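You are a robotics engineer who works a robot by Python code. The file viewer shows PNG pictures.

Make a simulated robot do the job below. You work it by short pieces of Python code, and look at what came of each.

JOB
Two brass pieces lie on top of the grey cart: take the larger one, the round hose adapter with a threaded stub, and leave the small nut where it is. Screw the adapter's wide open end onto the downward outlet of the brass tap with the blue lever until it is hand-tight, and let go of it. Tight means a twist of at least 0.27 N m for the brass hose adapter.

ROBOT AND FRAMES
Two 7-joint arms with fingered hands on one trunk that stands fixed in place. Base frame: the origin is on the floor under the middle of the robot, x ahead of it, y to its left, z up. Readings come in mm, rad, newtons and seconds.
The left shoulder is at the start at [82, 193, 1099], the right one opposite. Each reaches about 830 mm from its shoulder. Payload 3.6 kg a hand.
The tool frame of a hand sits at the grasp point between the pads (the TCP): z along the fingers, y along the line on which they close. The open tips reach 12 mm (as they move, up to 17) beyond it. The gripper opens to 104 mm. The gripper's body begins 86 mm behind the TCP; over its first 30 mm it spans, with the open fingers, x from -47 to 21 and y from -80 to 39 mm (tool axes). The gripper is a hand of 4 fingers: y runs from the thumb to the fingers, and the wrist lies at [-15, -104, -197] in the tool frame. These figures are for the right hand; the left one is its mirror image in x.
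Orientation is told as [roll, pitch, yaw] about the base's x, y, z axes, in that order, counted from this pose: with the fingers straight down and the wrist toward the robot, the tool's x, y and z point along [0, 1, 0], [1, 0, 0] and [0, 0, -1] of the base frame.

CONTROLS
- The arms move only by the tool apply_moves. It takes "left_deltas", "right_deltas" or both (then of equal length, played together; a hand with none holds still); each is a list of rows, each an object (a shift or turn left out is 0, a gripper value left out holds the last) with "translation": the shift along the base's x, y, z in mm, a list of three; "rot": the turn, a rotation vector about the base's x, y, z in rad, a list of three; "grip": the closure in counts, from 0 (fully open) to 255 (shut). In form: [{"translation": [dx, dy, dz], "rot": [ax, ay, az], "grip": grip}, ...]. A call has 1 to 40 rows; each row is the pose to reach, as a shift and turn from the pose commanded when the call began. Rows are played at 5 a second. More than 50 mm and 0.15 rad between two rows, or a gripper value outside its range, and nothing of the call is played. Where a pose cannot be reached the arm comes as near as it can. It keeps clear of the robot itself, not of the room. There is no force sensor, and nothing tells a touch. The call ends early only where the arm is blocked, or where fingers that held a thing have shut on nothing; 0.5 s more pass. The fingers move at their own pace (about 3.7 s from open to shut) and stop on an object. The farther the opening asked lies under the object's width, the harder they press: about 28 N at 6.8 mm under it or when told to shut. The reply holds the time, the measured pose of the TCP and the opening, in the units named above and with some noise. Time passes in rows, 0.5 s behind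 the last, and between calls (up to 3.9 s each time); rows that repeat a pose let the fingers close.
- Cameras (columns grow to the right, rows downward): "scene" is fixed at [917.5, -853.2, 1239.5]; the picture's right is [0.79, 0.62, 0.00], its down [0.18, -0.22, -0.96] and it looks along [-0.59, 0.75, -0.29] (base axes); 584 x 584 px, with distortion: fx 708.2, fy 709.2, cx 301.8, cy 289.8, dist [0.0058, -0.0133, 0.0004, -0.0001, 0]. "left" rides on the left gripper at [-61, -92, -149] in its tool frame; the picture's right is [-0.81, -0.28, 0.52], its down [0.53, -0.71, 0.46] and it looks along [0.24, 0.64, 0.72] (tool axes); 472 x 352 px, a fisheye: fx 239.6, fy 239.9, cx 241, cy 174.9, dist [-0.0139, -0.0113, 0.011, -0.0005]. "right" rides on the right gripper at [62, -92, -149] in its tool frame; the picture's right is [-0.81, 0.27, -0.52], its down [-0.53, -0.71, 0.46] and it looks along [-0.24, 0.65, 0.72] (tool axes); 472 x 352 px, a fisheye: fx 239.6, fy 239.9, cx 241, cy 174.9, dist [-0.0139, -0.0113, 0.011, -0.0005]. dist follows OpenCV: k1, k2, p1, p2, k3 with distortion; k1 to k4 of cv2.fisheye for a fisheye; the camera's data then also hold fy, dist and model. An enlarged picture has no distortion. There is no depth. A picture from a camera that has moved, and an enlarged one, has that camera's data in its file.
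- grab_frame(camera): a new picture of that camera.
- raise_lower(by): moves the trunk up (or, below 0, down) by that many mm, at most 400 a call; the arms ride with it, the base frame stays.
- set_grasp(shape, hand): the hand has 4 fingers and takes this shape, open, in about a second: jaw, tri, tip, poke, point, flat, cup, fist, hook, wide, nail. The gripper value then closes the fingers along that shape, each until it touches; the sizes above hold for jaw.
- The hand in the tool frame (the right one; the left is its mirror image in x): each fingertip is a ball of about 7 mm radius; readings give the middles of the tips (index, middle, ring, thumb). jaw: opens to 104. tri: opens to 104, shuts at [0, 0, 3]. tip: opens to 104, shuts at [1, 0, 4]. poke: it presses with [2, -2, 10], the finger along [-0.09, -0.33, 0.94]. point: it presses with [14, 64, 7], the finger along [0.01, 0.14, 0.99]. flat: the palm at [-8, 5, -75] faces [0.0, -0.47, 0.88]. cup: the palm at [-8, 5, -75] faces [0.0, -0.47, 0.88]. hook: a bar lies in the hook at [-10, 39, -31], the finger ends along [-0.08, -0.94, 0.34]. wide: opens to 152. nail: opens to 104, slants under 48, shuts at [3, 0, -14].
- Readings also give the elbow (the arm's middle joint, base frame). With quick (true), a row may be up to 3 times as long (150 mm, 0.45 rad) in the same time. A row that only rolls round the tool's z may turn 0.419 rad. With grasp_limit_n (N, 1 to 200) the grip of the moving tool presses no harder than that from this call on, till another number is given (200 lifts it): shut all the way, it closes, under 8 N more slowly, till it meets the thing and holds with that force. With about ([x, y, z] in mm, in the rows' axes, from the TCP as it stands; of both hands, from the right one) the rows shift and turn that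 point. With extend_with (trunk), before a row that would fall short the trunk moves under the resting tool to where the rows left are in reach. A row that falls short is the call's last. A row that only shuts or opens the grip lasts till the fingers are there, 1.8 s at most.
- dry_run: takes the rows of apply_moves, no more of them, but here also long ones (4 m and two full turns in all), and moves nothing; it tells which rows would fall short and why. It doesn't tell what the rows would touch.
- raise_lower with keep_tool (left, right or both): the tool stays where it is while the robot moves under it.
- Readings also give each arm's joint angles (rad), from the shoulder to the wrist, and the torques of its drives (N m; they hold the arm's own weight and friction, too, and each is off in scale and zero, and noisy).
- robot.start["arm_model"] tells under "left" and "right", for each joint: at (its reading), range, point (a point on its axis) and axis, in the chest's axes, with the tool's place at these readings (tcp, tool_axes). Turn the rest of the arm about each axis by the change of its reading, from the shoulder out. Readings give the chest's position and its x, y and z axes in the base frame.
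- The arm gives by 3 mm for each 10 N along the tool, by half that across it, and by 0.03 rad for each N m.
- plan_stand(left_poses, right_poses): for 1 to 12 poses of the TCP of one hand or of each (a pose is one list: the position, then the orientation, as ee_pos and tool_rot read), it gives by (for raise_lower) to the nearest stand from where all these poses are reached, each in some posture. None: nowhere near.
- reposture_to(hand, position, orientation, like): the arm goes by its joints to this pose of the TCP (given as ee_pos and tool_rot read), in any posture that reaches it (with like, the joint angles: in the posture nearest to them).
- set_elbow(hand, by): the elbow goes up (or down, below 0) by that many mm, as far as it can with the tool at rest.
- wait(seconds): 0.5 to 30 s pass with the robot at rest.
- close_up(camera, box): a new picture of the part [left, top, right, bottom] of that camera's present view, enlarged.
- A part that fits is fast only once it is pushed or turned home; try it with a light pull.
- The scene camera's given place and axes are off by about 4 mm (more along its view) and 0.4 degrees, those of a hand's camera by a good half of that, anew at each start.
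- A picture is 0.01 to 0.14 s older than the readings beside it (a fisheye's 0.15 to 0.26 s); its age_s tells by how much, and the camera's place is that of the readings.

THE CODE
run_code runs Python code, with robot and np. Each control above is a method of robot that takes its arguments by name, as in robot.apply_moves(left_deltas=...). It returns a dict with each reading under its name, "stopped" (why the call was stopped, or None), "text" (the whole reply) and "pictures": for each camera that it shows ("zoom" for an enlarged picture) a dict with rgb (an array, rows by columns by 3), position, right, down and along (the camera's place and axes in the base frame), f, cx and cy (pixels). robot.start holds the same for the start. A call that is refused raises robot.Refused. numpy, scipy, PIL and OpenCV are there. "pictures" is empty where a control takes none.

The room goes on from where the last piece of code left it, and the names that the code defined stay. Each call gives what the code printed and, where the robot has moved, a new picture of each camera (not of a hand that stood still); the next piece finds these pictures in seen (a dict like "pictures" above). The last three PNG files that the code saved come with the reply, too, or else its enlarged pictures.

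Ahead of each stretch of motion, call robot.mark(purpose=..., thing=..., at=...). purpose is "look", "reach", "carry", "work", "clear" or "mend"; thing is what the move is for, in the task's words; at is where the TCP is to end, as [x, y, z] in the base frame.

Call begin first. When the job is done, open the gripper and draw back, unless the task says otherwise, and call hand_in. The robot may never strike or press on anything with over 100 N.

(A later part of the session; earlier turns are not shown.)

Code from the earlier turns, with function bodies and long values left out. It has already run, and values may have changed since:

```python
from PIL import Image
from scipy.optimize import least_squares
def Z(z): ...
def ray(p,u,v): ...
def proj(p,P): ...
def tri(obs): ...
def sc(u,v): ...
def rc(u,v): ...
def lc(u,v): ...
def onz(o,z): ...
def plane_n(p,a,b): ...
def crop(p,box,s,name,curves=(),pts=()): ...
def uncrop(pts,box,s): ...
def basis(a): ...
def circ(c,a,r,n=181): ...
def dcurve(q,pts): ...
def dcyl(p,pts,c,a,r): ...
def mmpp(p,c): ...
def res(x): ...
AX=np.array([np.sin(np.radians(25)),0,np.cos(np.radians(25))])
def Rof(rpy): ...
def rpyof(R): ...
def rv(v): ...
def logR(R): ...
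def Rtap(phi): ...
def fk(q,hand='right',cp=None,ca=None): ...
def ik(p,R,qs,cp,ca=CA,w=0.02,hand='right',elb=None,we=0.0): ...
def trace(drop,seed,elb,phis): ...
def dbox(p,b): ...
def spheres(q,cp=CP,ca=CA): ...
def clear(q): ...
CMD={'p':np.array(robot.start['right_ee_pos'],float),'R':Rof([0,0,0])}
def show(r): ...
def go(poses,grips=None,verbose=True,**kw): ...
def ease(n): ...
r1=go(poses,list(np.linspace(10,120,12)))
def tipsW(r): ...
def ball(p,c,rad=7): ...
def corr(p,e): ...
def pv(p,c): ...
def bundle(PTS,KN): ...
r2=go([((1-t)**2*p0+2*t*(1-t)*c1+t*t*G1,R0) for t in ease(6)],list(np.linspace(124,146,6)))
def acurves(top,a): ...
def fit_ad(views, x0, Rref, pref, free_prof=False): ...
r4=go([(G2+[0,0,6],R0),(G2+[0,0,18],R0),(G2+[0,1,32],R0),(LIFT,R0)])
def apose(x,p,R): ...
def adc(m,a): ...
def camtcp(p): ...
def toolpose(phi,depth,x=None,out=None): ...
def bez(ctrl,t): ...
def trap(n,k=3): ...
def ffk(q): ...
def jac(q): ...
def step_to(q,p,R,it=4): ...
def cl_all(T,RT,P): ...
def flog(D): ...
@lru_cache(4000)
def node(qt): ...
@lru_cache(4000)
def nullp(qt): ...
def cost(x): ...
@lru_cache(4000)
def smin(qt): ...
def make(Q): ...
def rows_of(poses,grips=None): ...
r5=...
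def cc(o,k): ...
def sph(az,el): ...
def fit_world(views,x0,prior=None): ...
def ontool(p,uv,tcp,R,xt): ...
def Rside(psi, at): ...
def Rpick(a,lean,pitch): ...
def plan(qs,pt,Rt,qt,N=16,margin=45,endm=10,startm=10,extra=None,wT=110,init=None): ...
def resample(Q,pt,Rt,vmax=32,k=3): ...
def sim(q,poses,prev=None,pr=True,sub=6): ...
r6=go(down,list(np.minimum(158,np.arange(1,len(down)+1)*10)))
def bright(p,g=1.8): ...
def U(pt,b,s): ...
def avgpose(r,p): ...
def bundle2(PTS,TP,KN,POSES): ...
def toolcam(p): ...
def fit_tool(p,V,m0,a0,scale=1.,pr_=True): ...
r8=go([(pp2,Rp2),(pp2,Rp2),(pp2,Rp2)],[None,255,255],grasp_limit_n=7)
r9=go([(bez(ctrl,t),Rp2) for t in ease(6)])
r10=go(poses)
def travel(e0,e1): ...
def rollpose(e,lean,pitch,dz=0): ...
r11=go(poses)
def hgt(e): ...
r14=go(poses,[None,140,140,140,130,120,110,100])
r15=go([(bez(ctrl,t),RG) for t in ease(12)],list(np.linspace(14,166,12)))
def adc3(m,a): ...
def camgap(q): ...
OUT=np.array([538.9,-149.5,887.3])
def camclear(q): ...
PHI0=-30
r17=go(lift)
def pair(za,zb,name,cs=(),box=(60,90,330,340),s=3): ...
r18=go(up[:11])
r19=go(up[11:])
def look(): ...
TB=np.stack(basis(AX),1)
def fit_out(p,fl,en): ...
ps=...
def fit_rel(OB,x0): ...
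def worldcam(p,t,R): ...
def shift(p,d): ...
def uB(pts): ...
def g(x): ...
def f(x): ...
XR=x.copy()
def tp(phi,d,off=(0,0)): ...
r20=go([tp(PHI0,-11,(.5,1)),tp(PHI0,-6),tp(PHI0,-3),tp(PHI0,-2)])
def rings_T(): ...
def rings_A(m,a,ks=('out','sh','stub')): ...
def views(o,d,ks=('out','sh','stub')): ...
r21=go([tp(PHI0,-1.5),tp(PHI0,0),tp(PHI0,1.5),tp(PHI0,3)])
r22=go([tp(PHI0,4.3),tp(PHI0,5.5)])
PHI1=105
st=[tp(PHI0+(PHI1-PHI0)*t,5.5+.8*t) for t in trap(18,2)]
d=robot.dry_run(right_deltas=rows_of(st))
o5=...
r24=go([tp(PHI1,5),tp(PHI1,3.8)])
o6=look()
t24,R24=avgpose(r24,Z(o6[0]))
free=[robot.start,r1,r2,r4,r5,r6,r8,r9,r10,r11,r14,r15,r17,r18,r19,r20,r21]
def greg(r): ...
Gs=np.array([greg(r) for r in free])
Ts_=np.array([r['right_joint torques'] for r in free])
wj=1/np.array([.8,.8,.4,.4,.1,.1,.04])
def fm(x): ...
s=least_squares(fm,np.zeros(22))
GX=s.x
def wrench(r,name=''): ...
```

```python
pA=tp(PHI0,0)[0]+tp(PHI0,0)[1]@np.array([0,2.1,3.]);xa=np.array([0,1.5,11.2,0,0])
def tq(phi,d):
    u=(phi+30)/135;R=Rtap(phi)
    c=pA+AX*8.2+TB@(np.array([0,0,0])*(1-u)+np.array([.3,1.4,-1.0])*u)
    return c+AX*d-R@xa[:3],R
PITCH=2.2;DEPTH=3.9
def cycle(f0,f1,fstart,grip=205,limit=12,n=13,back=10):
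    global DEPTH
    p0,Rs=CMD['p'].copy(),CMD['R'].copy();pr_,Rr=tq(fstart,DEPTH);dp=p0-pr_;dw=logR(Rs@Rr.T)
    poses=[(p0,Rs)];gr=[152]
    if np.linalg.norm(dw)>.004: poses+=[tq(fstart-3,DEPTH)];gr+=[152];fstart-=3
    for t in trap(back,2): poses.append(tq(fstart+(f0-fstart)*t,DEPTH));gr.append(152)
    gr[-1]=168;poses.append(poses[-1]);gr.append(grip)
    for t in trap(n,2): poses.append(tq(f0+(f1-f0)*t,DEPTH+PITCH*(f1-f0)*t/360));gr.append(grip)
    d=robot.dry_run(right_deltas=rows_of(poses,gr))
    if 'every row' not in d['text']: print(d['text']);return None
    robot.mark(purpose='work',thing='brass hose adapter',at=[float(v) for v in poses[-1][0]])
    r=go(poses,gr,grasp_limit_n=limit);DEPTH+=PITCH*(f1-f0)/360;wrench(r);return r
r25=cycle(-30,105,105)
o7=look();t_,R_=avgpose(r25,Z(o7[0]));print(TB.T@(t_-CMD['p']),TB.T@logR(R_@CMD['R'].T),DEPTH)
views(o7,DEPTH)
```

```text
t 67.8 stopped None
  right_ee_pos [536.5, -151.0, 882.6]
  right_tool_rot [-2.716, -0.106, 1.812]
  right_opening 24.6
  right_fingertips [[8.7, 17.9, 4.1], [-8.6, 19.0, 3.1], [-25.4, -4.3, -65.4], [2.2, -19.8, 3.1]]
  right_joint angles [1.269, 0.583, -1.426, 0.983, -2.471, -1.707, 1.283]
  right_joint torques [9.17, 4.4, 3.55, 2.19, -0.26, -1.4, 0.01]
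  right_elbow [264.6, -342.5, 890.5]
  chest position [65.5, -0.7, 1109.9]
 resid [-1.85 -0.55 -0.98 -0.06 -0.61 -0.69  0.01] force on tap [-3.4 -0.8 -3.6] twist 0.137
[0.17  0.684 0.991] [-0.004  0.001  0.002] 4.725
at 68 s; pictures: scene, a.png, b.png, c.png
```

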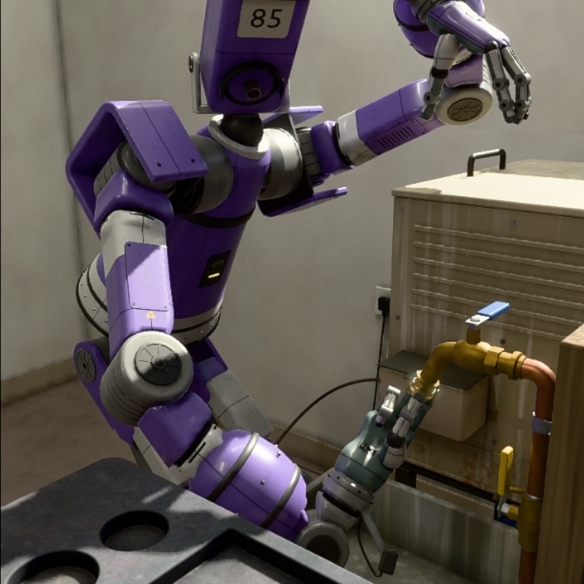

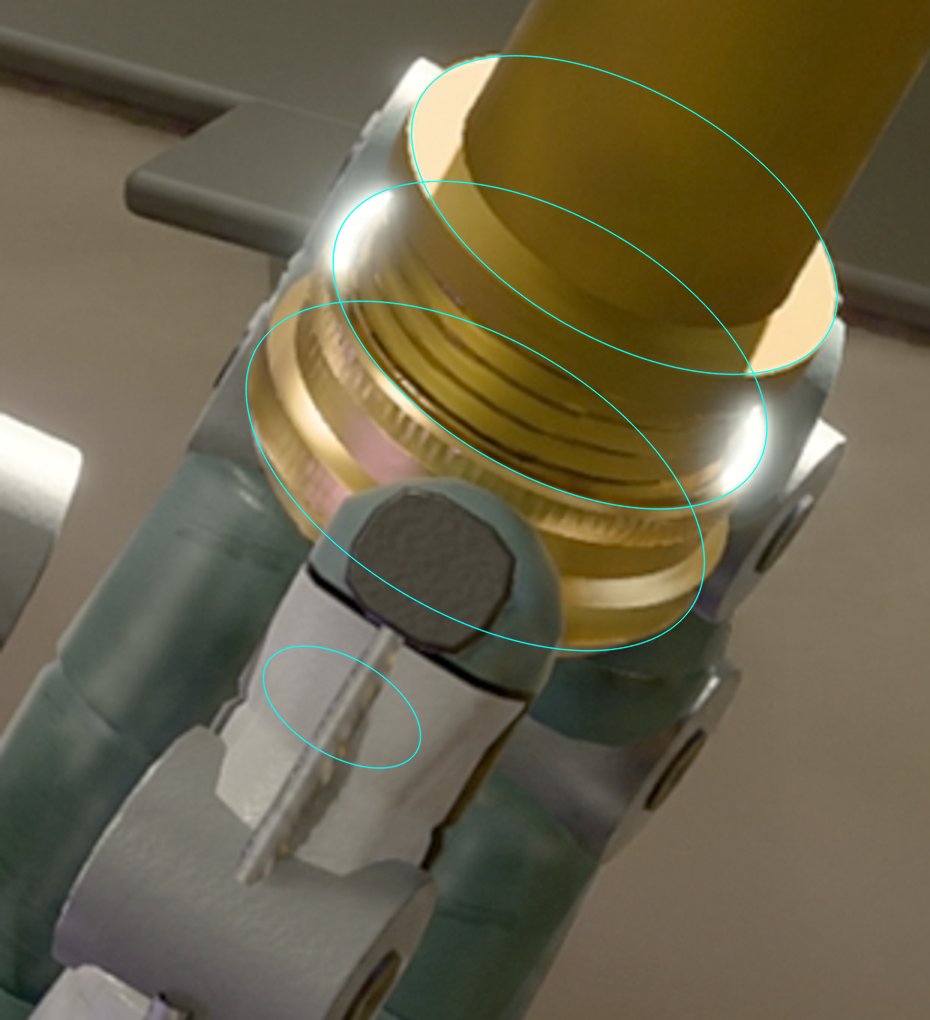

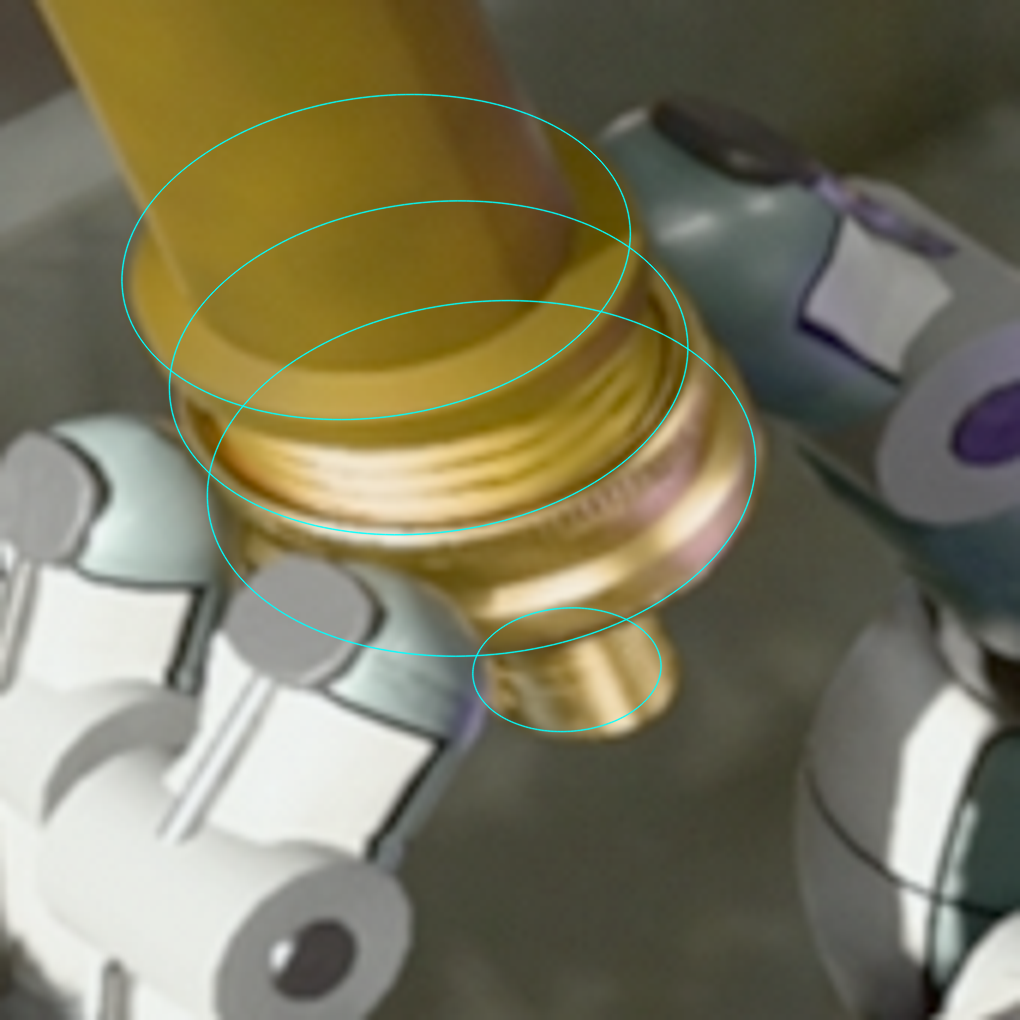

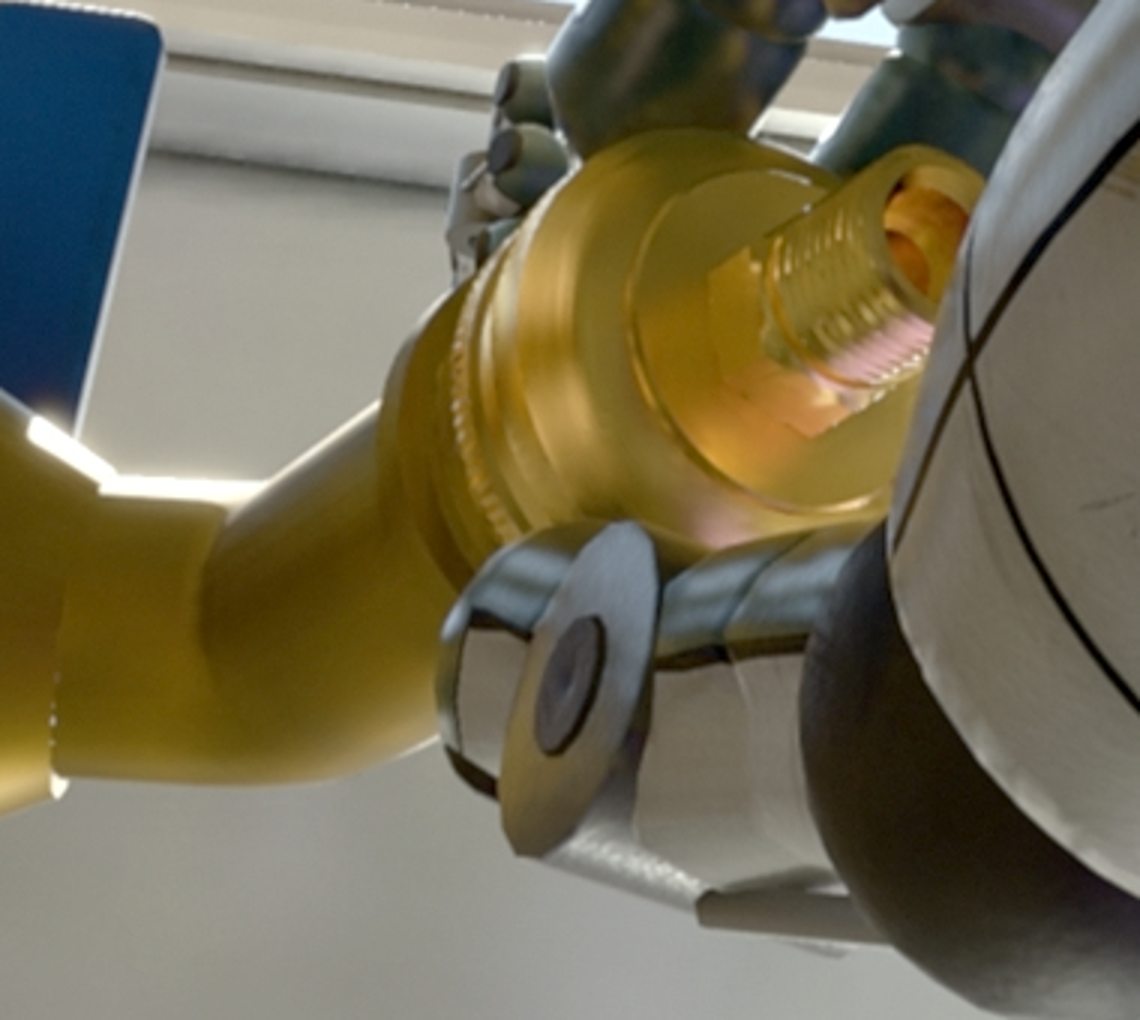

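```python
from scipy.ndimage import map_coordinates,gaussian_filter
PS_=shift(ps,XR[5:8])
def depth_rel(oa,ob,d0):
    # shift along the axis that best matches the adapter's left flank in two scene zooms
    A=gaussian_filter(Z(oa[1])['rgb'].astype(float).mean(2),.8);B=gaussian_filter(Z(ob[1])['rgb'].astype(float).mean(2),.8)
    v=PS_['position']-OUT;v-=AX*(v@AX);v/=np.linalg.norm(v)
    P=np.array([OUT+AX*(d0-h)+rv(AX*np.radians(a))@v*14.7 for h in np.arange(.3,9,.25) for a in range(-68,-30,2)])
    def smp(I,d): q=proj(PS_,P+AX*d);s=map_coordinates(I,[q[:,1],q[:,0]],order=1);return (s-s.mean())/s.std()
    ds=np.arange(-.6,1.6,.02);c=[(smp(A,0)*smp(B,d)).mean() for d in ds];return round(ds[int(np.argmax(c))],2),round(max(c),2)
print(depth_rel(o5,o6,3.9),depth_rel(o6,o7,3.9))
def views2(oa,ob):
    ims=[]
    for o in (oa,ob):
        crop(bright(Z(o[1]),1.4),(220,80,470,330),3,'a.png');A=np.array(Image.open('a.png'))
        crop(bright(Z(o[0]),1.4),(110,80,360,330),3,'a.png');ims.append(np.vstack([A,np.array(Image.open('a.png'))]))
    Image.fromarray(np.hstack(ims)).save('a.png')
r26=cycle(-30,105,105);o8=look();print(depth_rel(o7,o8,4.7));views2(o7,o8)
```

```text
(np.float64(-0.02), np.float64(1.0)) (np.float64(0.82), np.float64(0.98))
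t 74.9 stopped None
  right_ee_pos [536.7, -152.2, 883.4]
  right_tool_rot [-2.714, -0.11, 1.81]
  right_opening 24.7
  right_fingertips [[8.7, 18.9, 3.5], [-9.2, 18.9, 3.8], [-24.6, -3.9, -65.4], [1.2, -19.1, 2.5]]
  right_joint angles [1.264, 0.585, -1.412, 0.99, -2.475, -1.7, 1.29]
  right_joint torques [8.37, 4.96, 3.13, 1.85, -0.31, -1.21, 0.02]
  right_elbow [260.1, -340.5, 888.9]
  chest position [65.5, -0.4, 1109.6]
 resid [-2.75 -0.06 -1.43 -0.48 -0.66 -0.5   0.02] force on tap [-2.7 -1.2 -5.5] twist 0.108
(np.float64(0.8), np.float64(0.99))
at 75 s; pictures: scene, a.png
```

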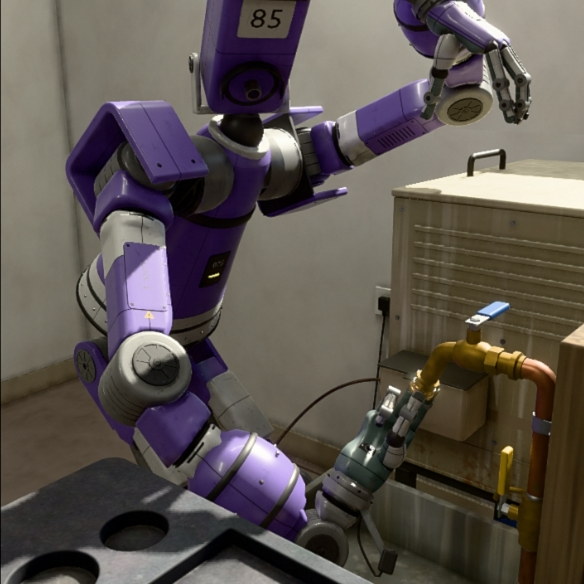

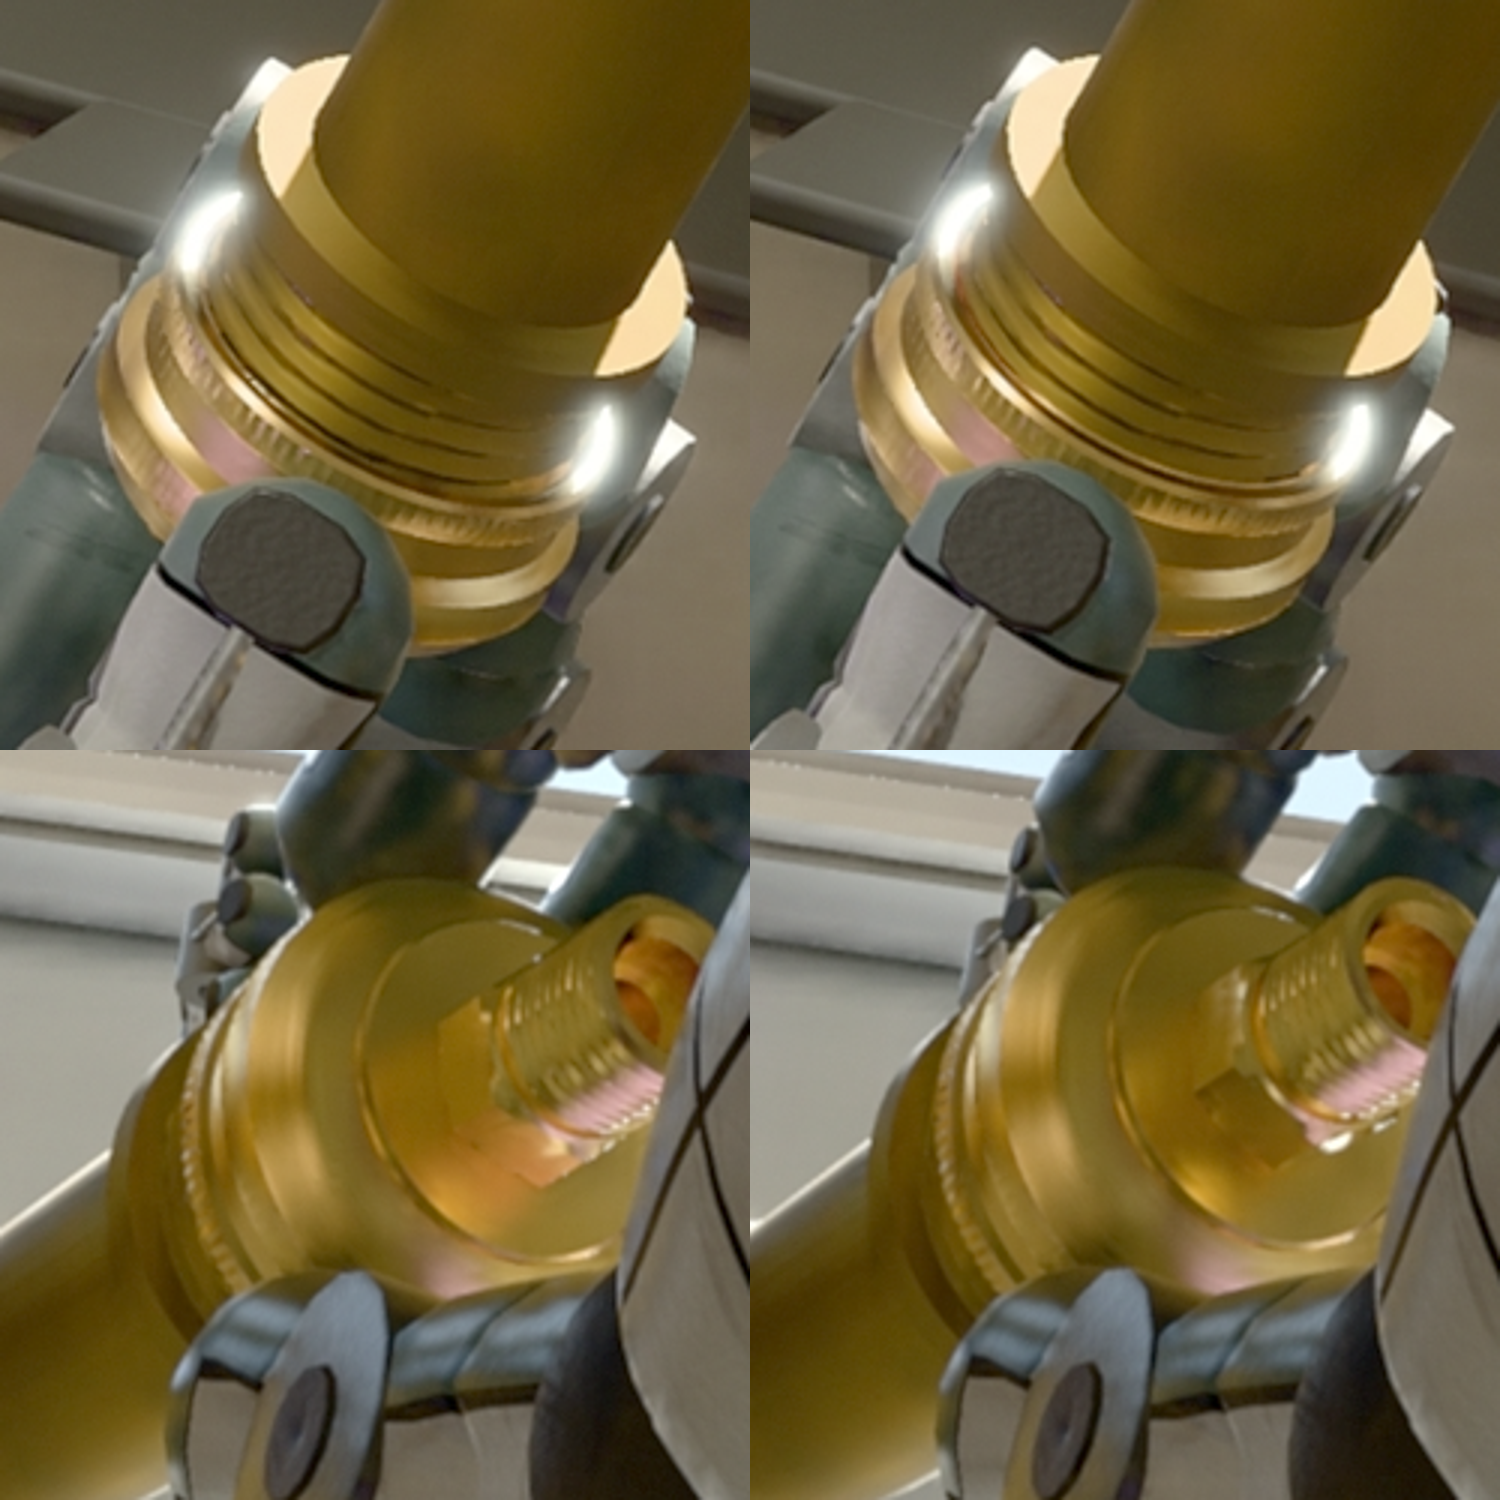

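```python
r27=cycle(-30,105,105);o9=look();print(depth_rel(o8,o9,5.5));views2(o8,o9)
```

```text
t 82.2 stopped None
  right_ee_pos [536.8, -151.9, 883.6]
  right_tool_rot [-2.716, -0.11, 1.808]
  right_opening 23.5
  right_fingertips [[8.7, 18.9, 3.5], [-7.7, 20.3, 4.2], [-24.6, -3.9, -65.4], [-0.3, -19.2, 2.5]]
  right_joint angles [1.262, 0.585, -1.407, 0.991, -2.478, -1.696, 1.288]
  right_joint torques [9.57, 4.24, 3.72, 2.09, 0.06, -0.79, 0.04]
  right_elbow [261.5, -342.5, 885.9]
  chest position [65.4, 1.2, 1108.7]
 resid [-1.36 -0.72 -0.84 -0.27 -0.3  -0.07  0.04] force on tap [-0.6 -0.  -2.6] twist 0.053
(np.float64(0.82), np.float64(0.98))
at 82 s; pictures: scene, a.png
```

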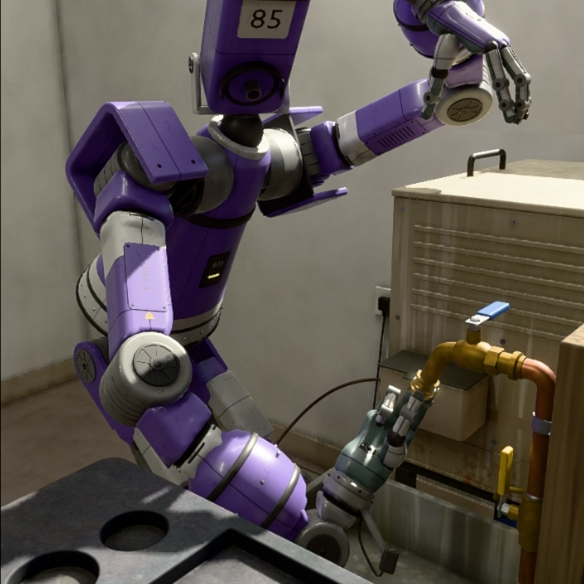

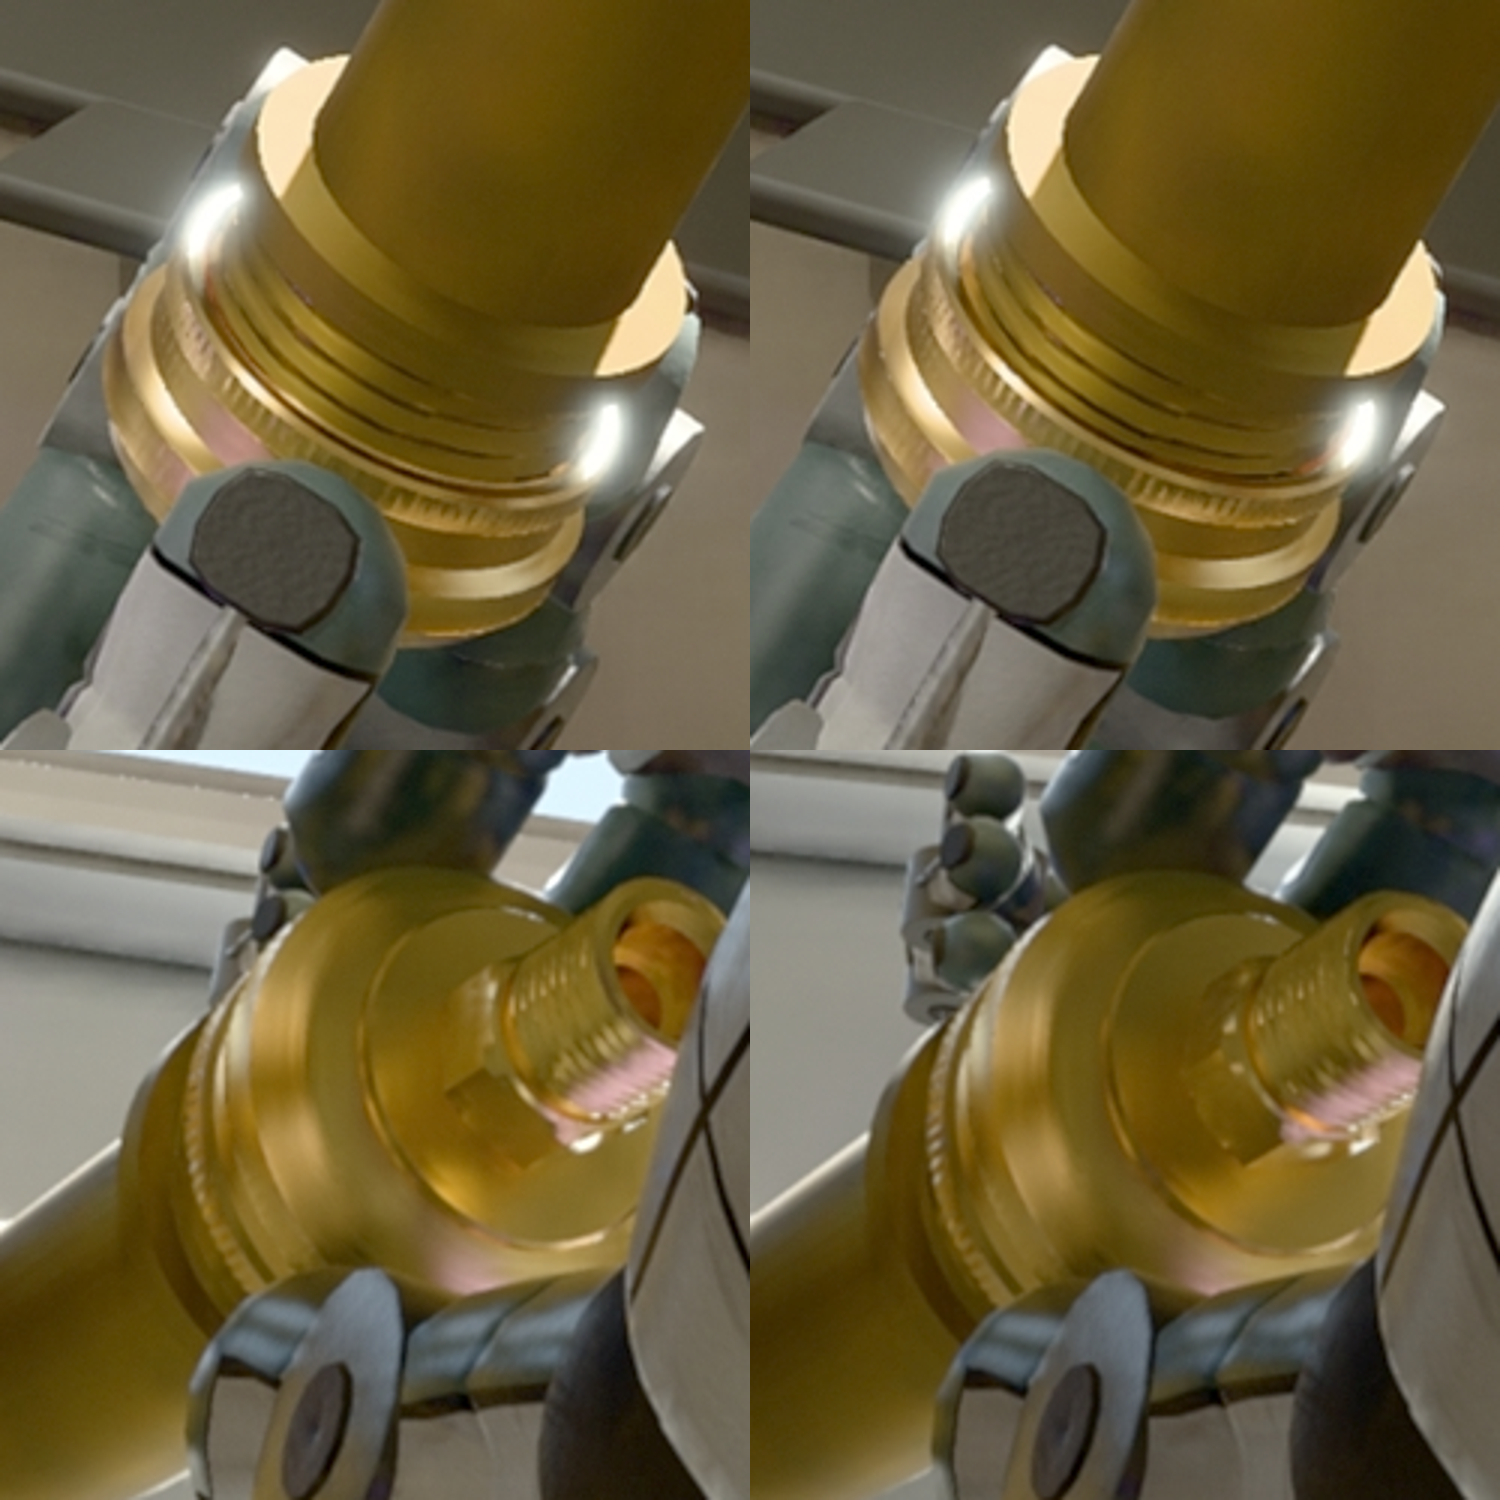

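```python
r28=cycle(-30,105,105,n=15);o10=look();print(depth_rel(o9,o10,6.35));views2(o9,o10)
```

```text
t 90.1 stopped None
  right_ee_pos [537.8, -150.6, 885.1]
  right_tool_rot [-2.719, -0.103, 1.809]
  right_opening 22.7
  right_fingertips [[8.9, 17.5, 4.8], [-9.0, 18.7, 4.2], [-24.0, -4.6, -66.1], [-0.2, -19.8, 3.7]]
  right_joint angles [1.262, 0.585, -1.403, 0.988, -2.487, -1.695, 1.29]
  right_joint torques [8.9, 4.06, 4.54, 2.69, 0.18, -0.94, -0.04]
  right_elbow [262.3, -342.3, 891.3]
  chest position [65.5, 1.1, 1109.2]
 resid [-2.14 -0.9  -0.02  0.32 -0.19 -0.22 -0.04] force on tap [-1.4  0.  -1.4] twist -0.011
(np.float64(0.82), np.float64(0.98))
at 90 s; pictures: scene, a.png
```

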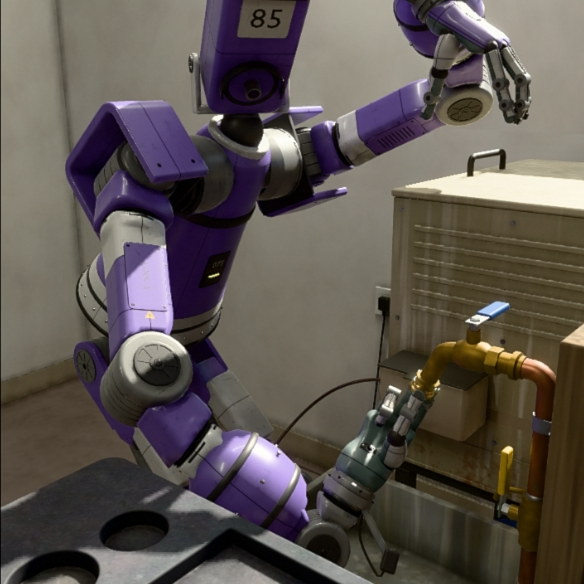

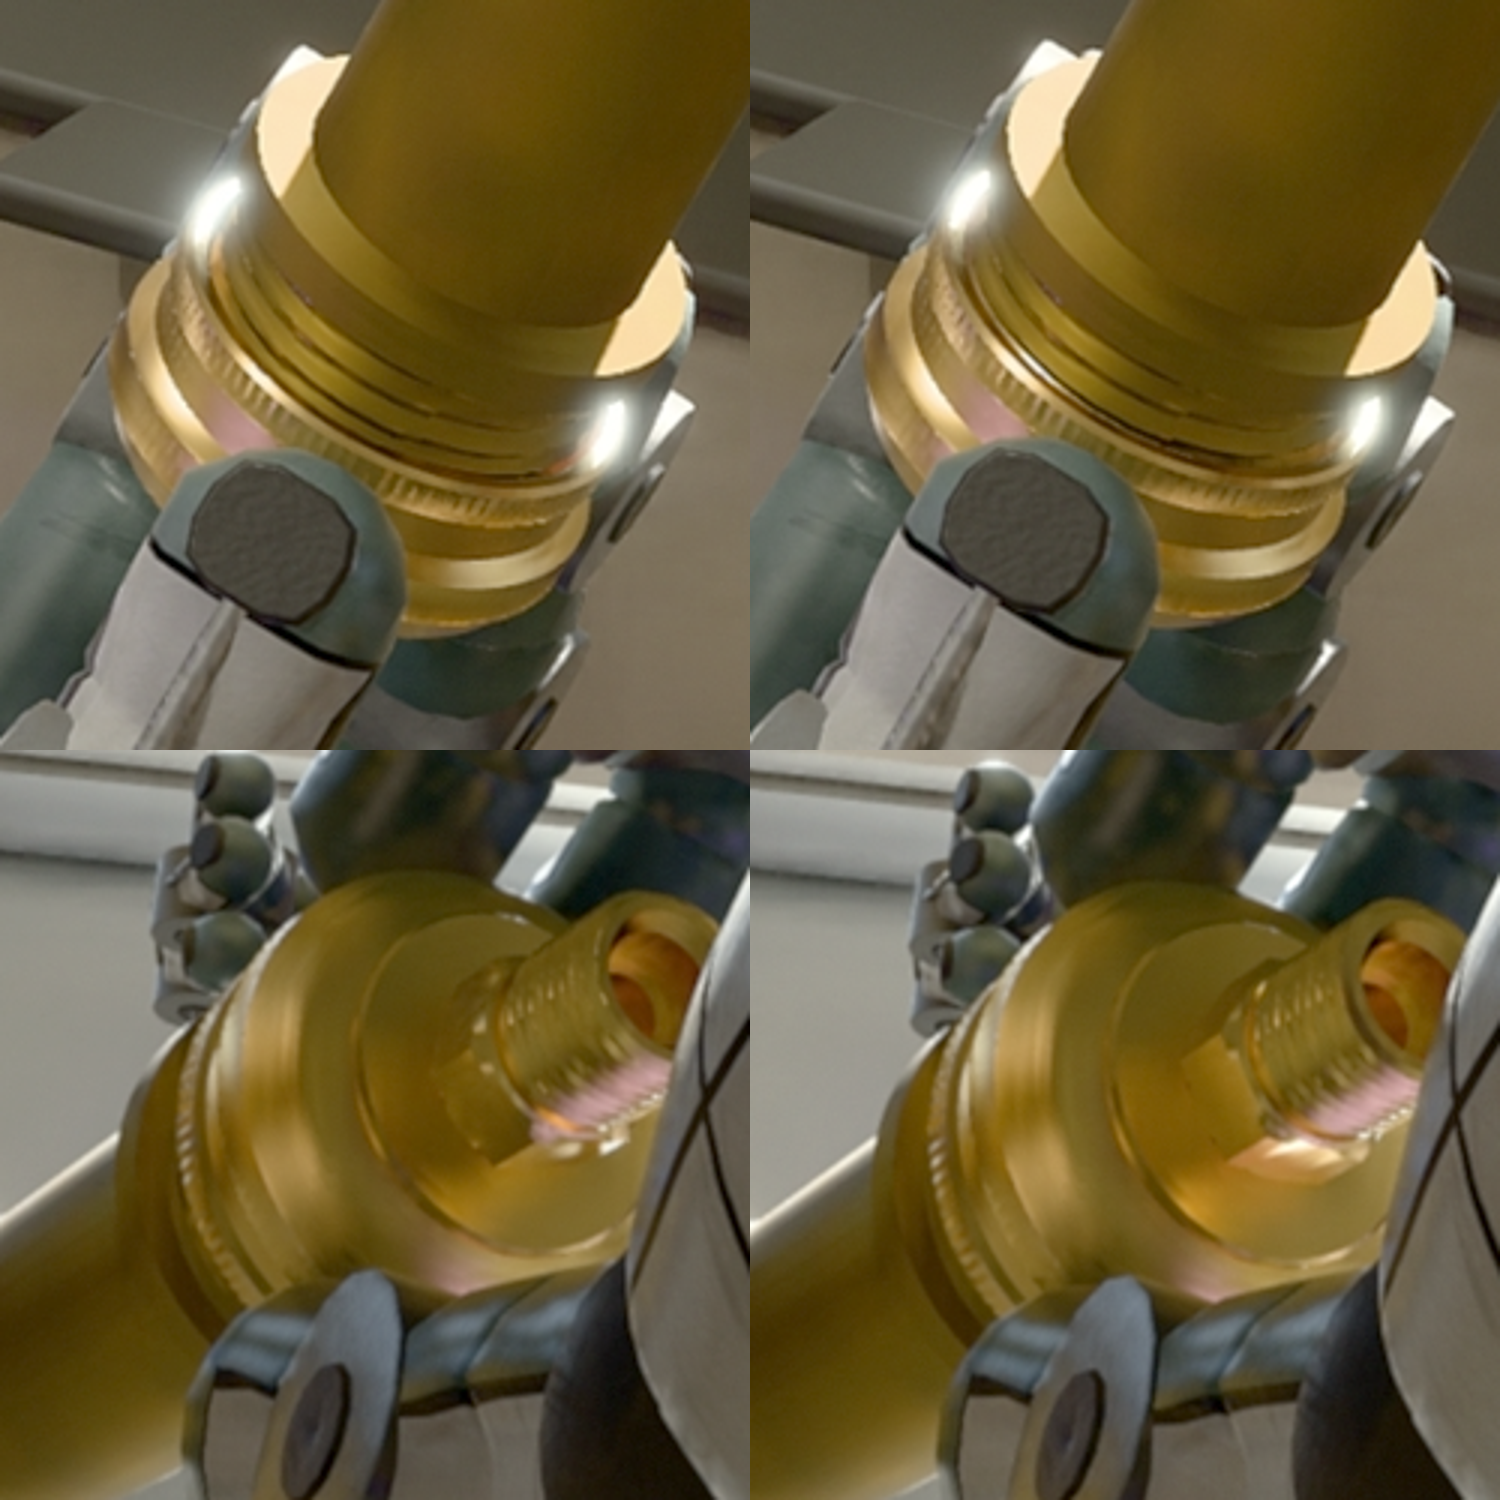

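```python
r29=cycle(-30,105,105,n=15,grip=215,limit=16);o11=look();print(depth_rel(o10,o11,7.2));views2(o10,o11)
```

```text
t 98.0 stopped None
  right_ee_pos [539.3, -151.4, 887.4]
  right_tool_rot [-2.715, -0.109, 1.809]
  right_opening 23.2
  right_fingertips [[10.9, 17.4, 3.9], [-9.1, 20.0, 3.3], [-24.9, -4.6, -65.9], [0.4, -17.6, 2.5]]
  right_joint angles [1.26, 0.583, -1.393, 0.988, -2.485, -1.689, 1.299]
  right_joint torques [7.65, 4.51, 2.68, 2.68, -0.89, -1.31, -0.01]
  right_elbow [264.1, -341.0, 887.1]
  chest position [65.0, -0.3, 1110.0]
 resid [-3.61 -0.48 -1.89  0.27 -1.23 -0.6  -0.01] force on tap [-4.5  0.5 -6.4] twist 0.074
(np.float64(0.78), np.float64(0.99))
at 98 s; pictures: scene, a.png
```

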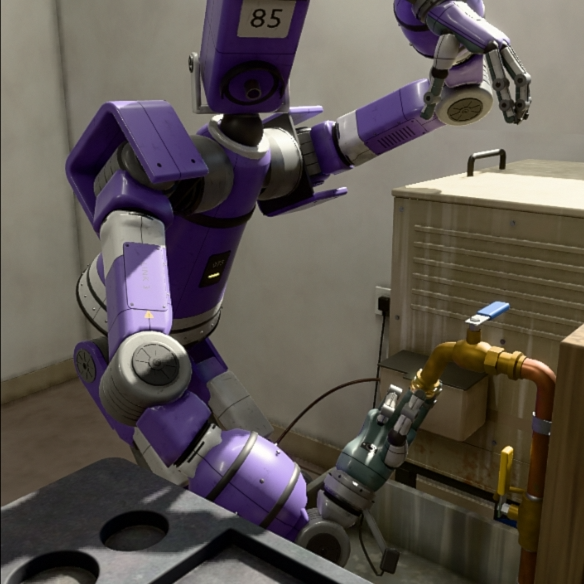

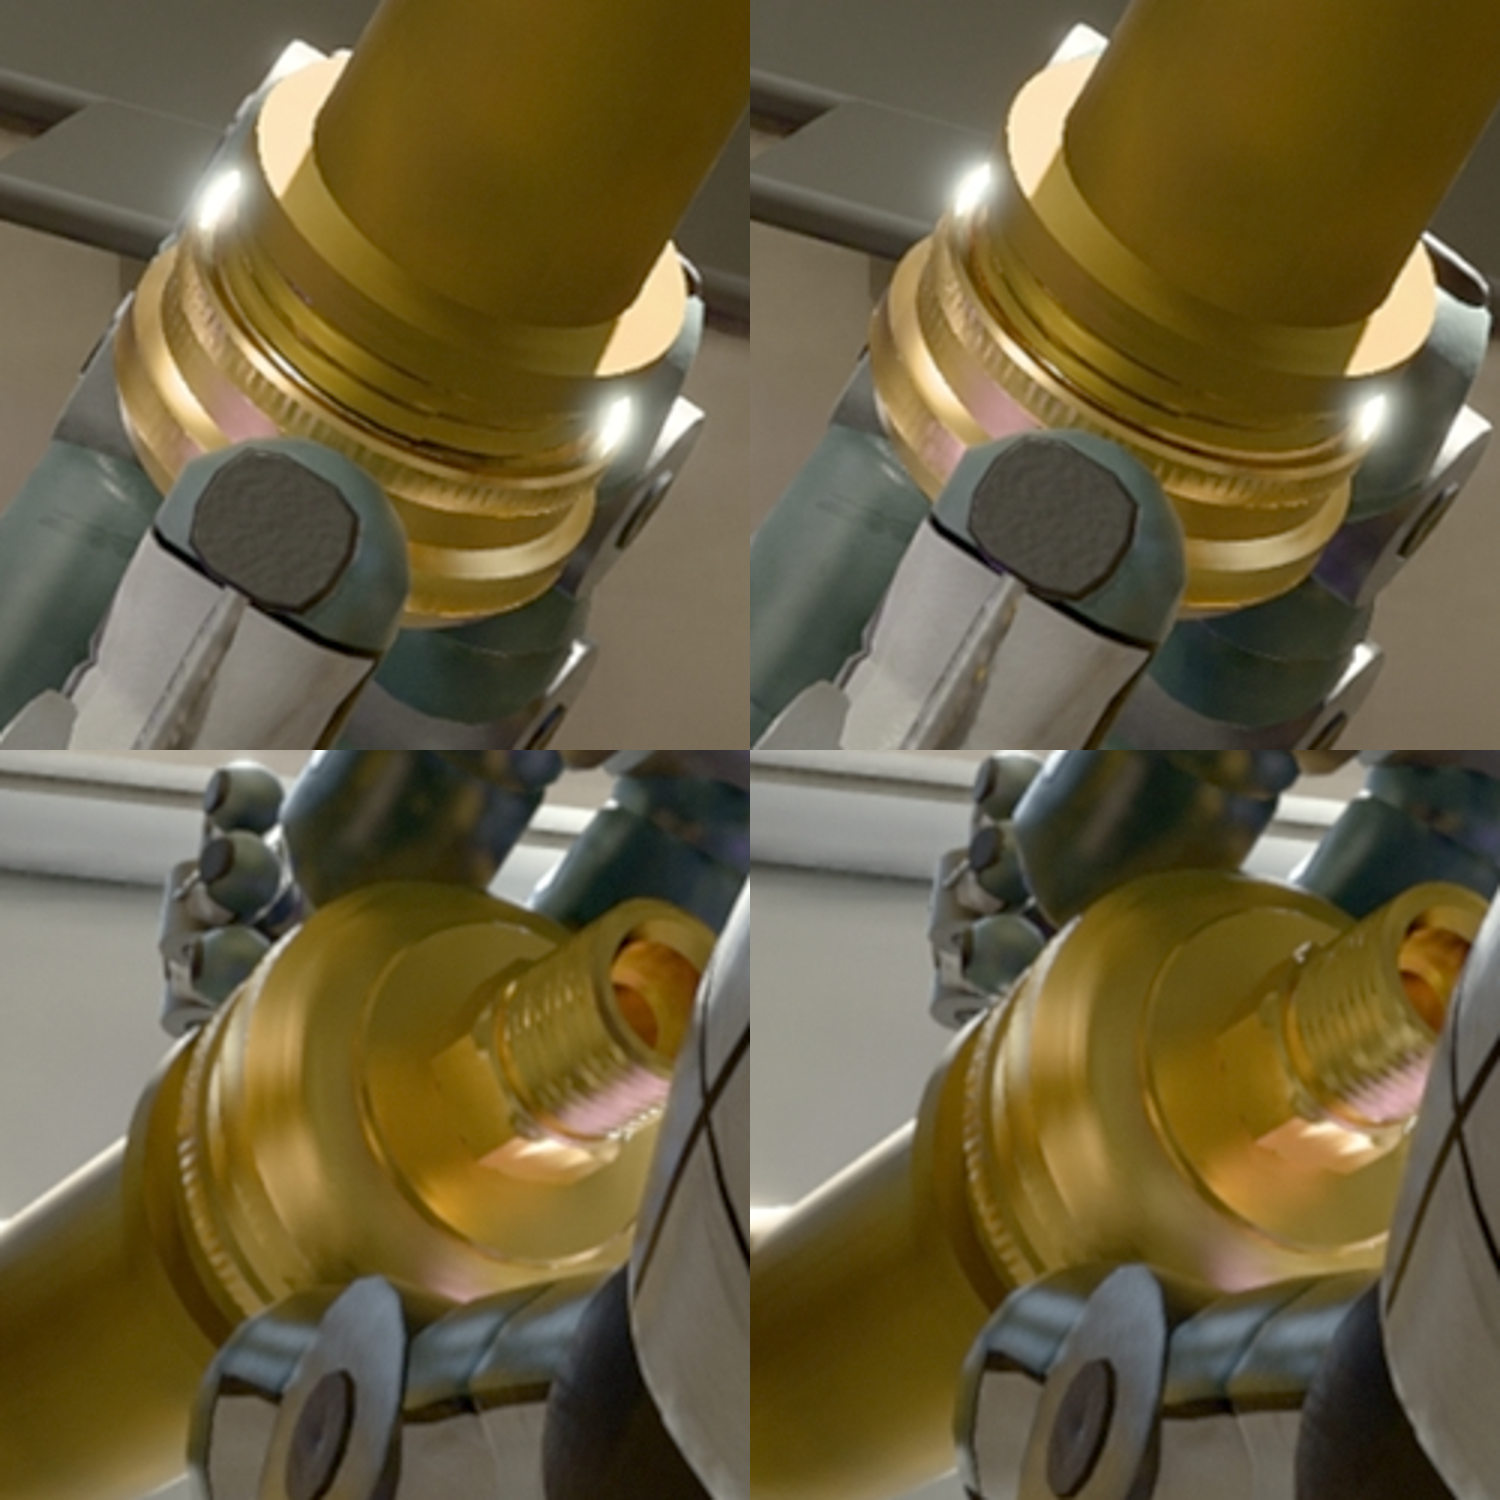

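```python
DEPTH=7.95
r30=cycle(-30,40,105,n=9,grip=215,limit=14);o12=look();print(depth_rel(o11,o12,7.95));views2(o11,o12)
t_,R_=avgpose(r30,Z(o12[0]));print(TB.T@(t_-CMD['p']),TB.T@logR(R_@CMD['R'].T),DEPTH)
```

```text
t 104.1 stopped None
  right_ee_pos [536.5, -151.0, 886.9]
  right_tool_rot [-2.846, 0.333, 0.751]
  right_opening 26.2
  right_fingertips [[9.2, 18.9, 3.8], [-7.6, 21.4, 3.1], [-25.0, -5.3, -64.6], [0.5, -17.7, 2.4]]
  right_joint angles [0.922, 0.744, -1.079, 1.621, -2.082, -0.984, -0.063]
  right_joint torques [7.58, 4.04, 4.04, 6.34, -1.29, -1.11, -0.05]
  right_elbow [178.3, -384.7, 872.4]
  chest position [65.1, -0.5, 1109.6]
 resid [ 0.04 -1.42 -1.42  0.86 -0.79 -0.09 -0.03] force on tap [-3.4  2.1 -1.4] twist 0.146
(np.float64(0.16), np.float64(0.23))
[-0.045 -0.111  0.755] [0.001 0.004 0.002] 8.377777777777778
at 104 s; pictures: scene, right, a.png
```

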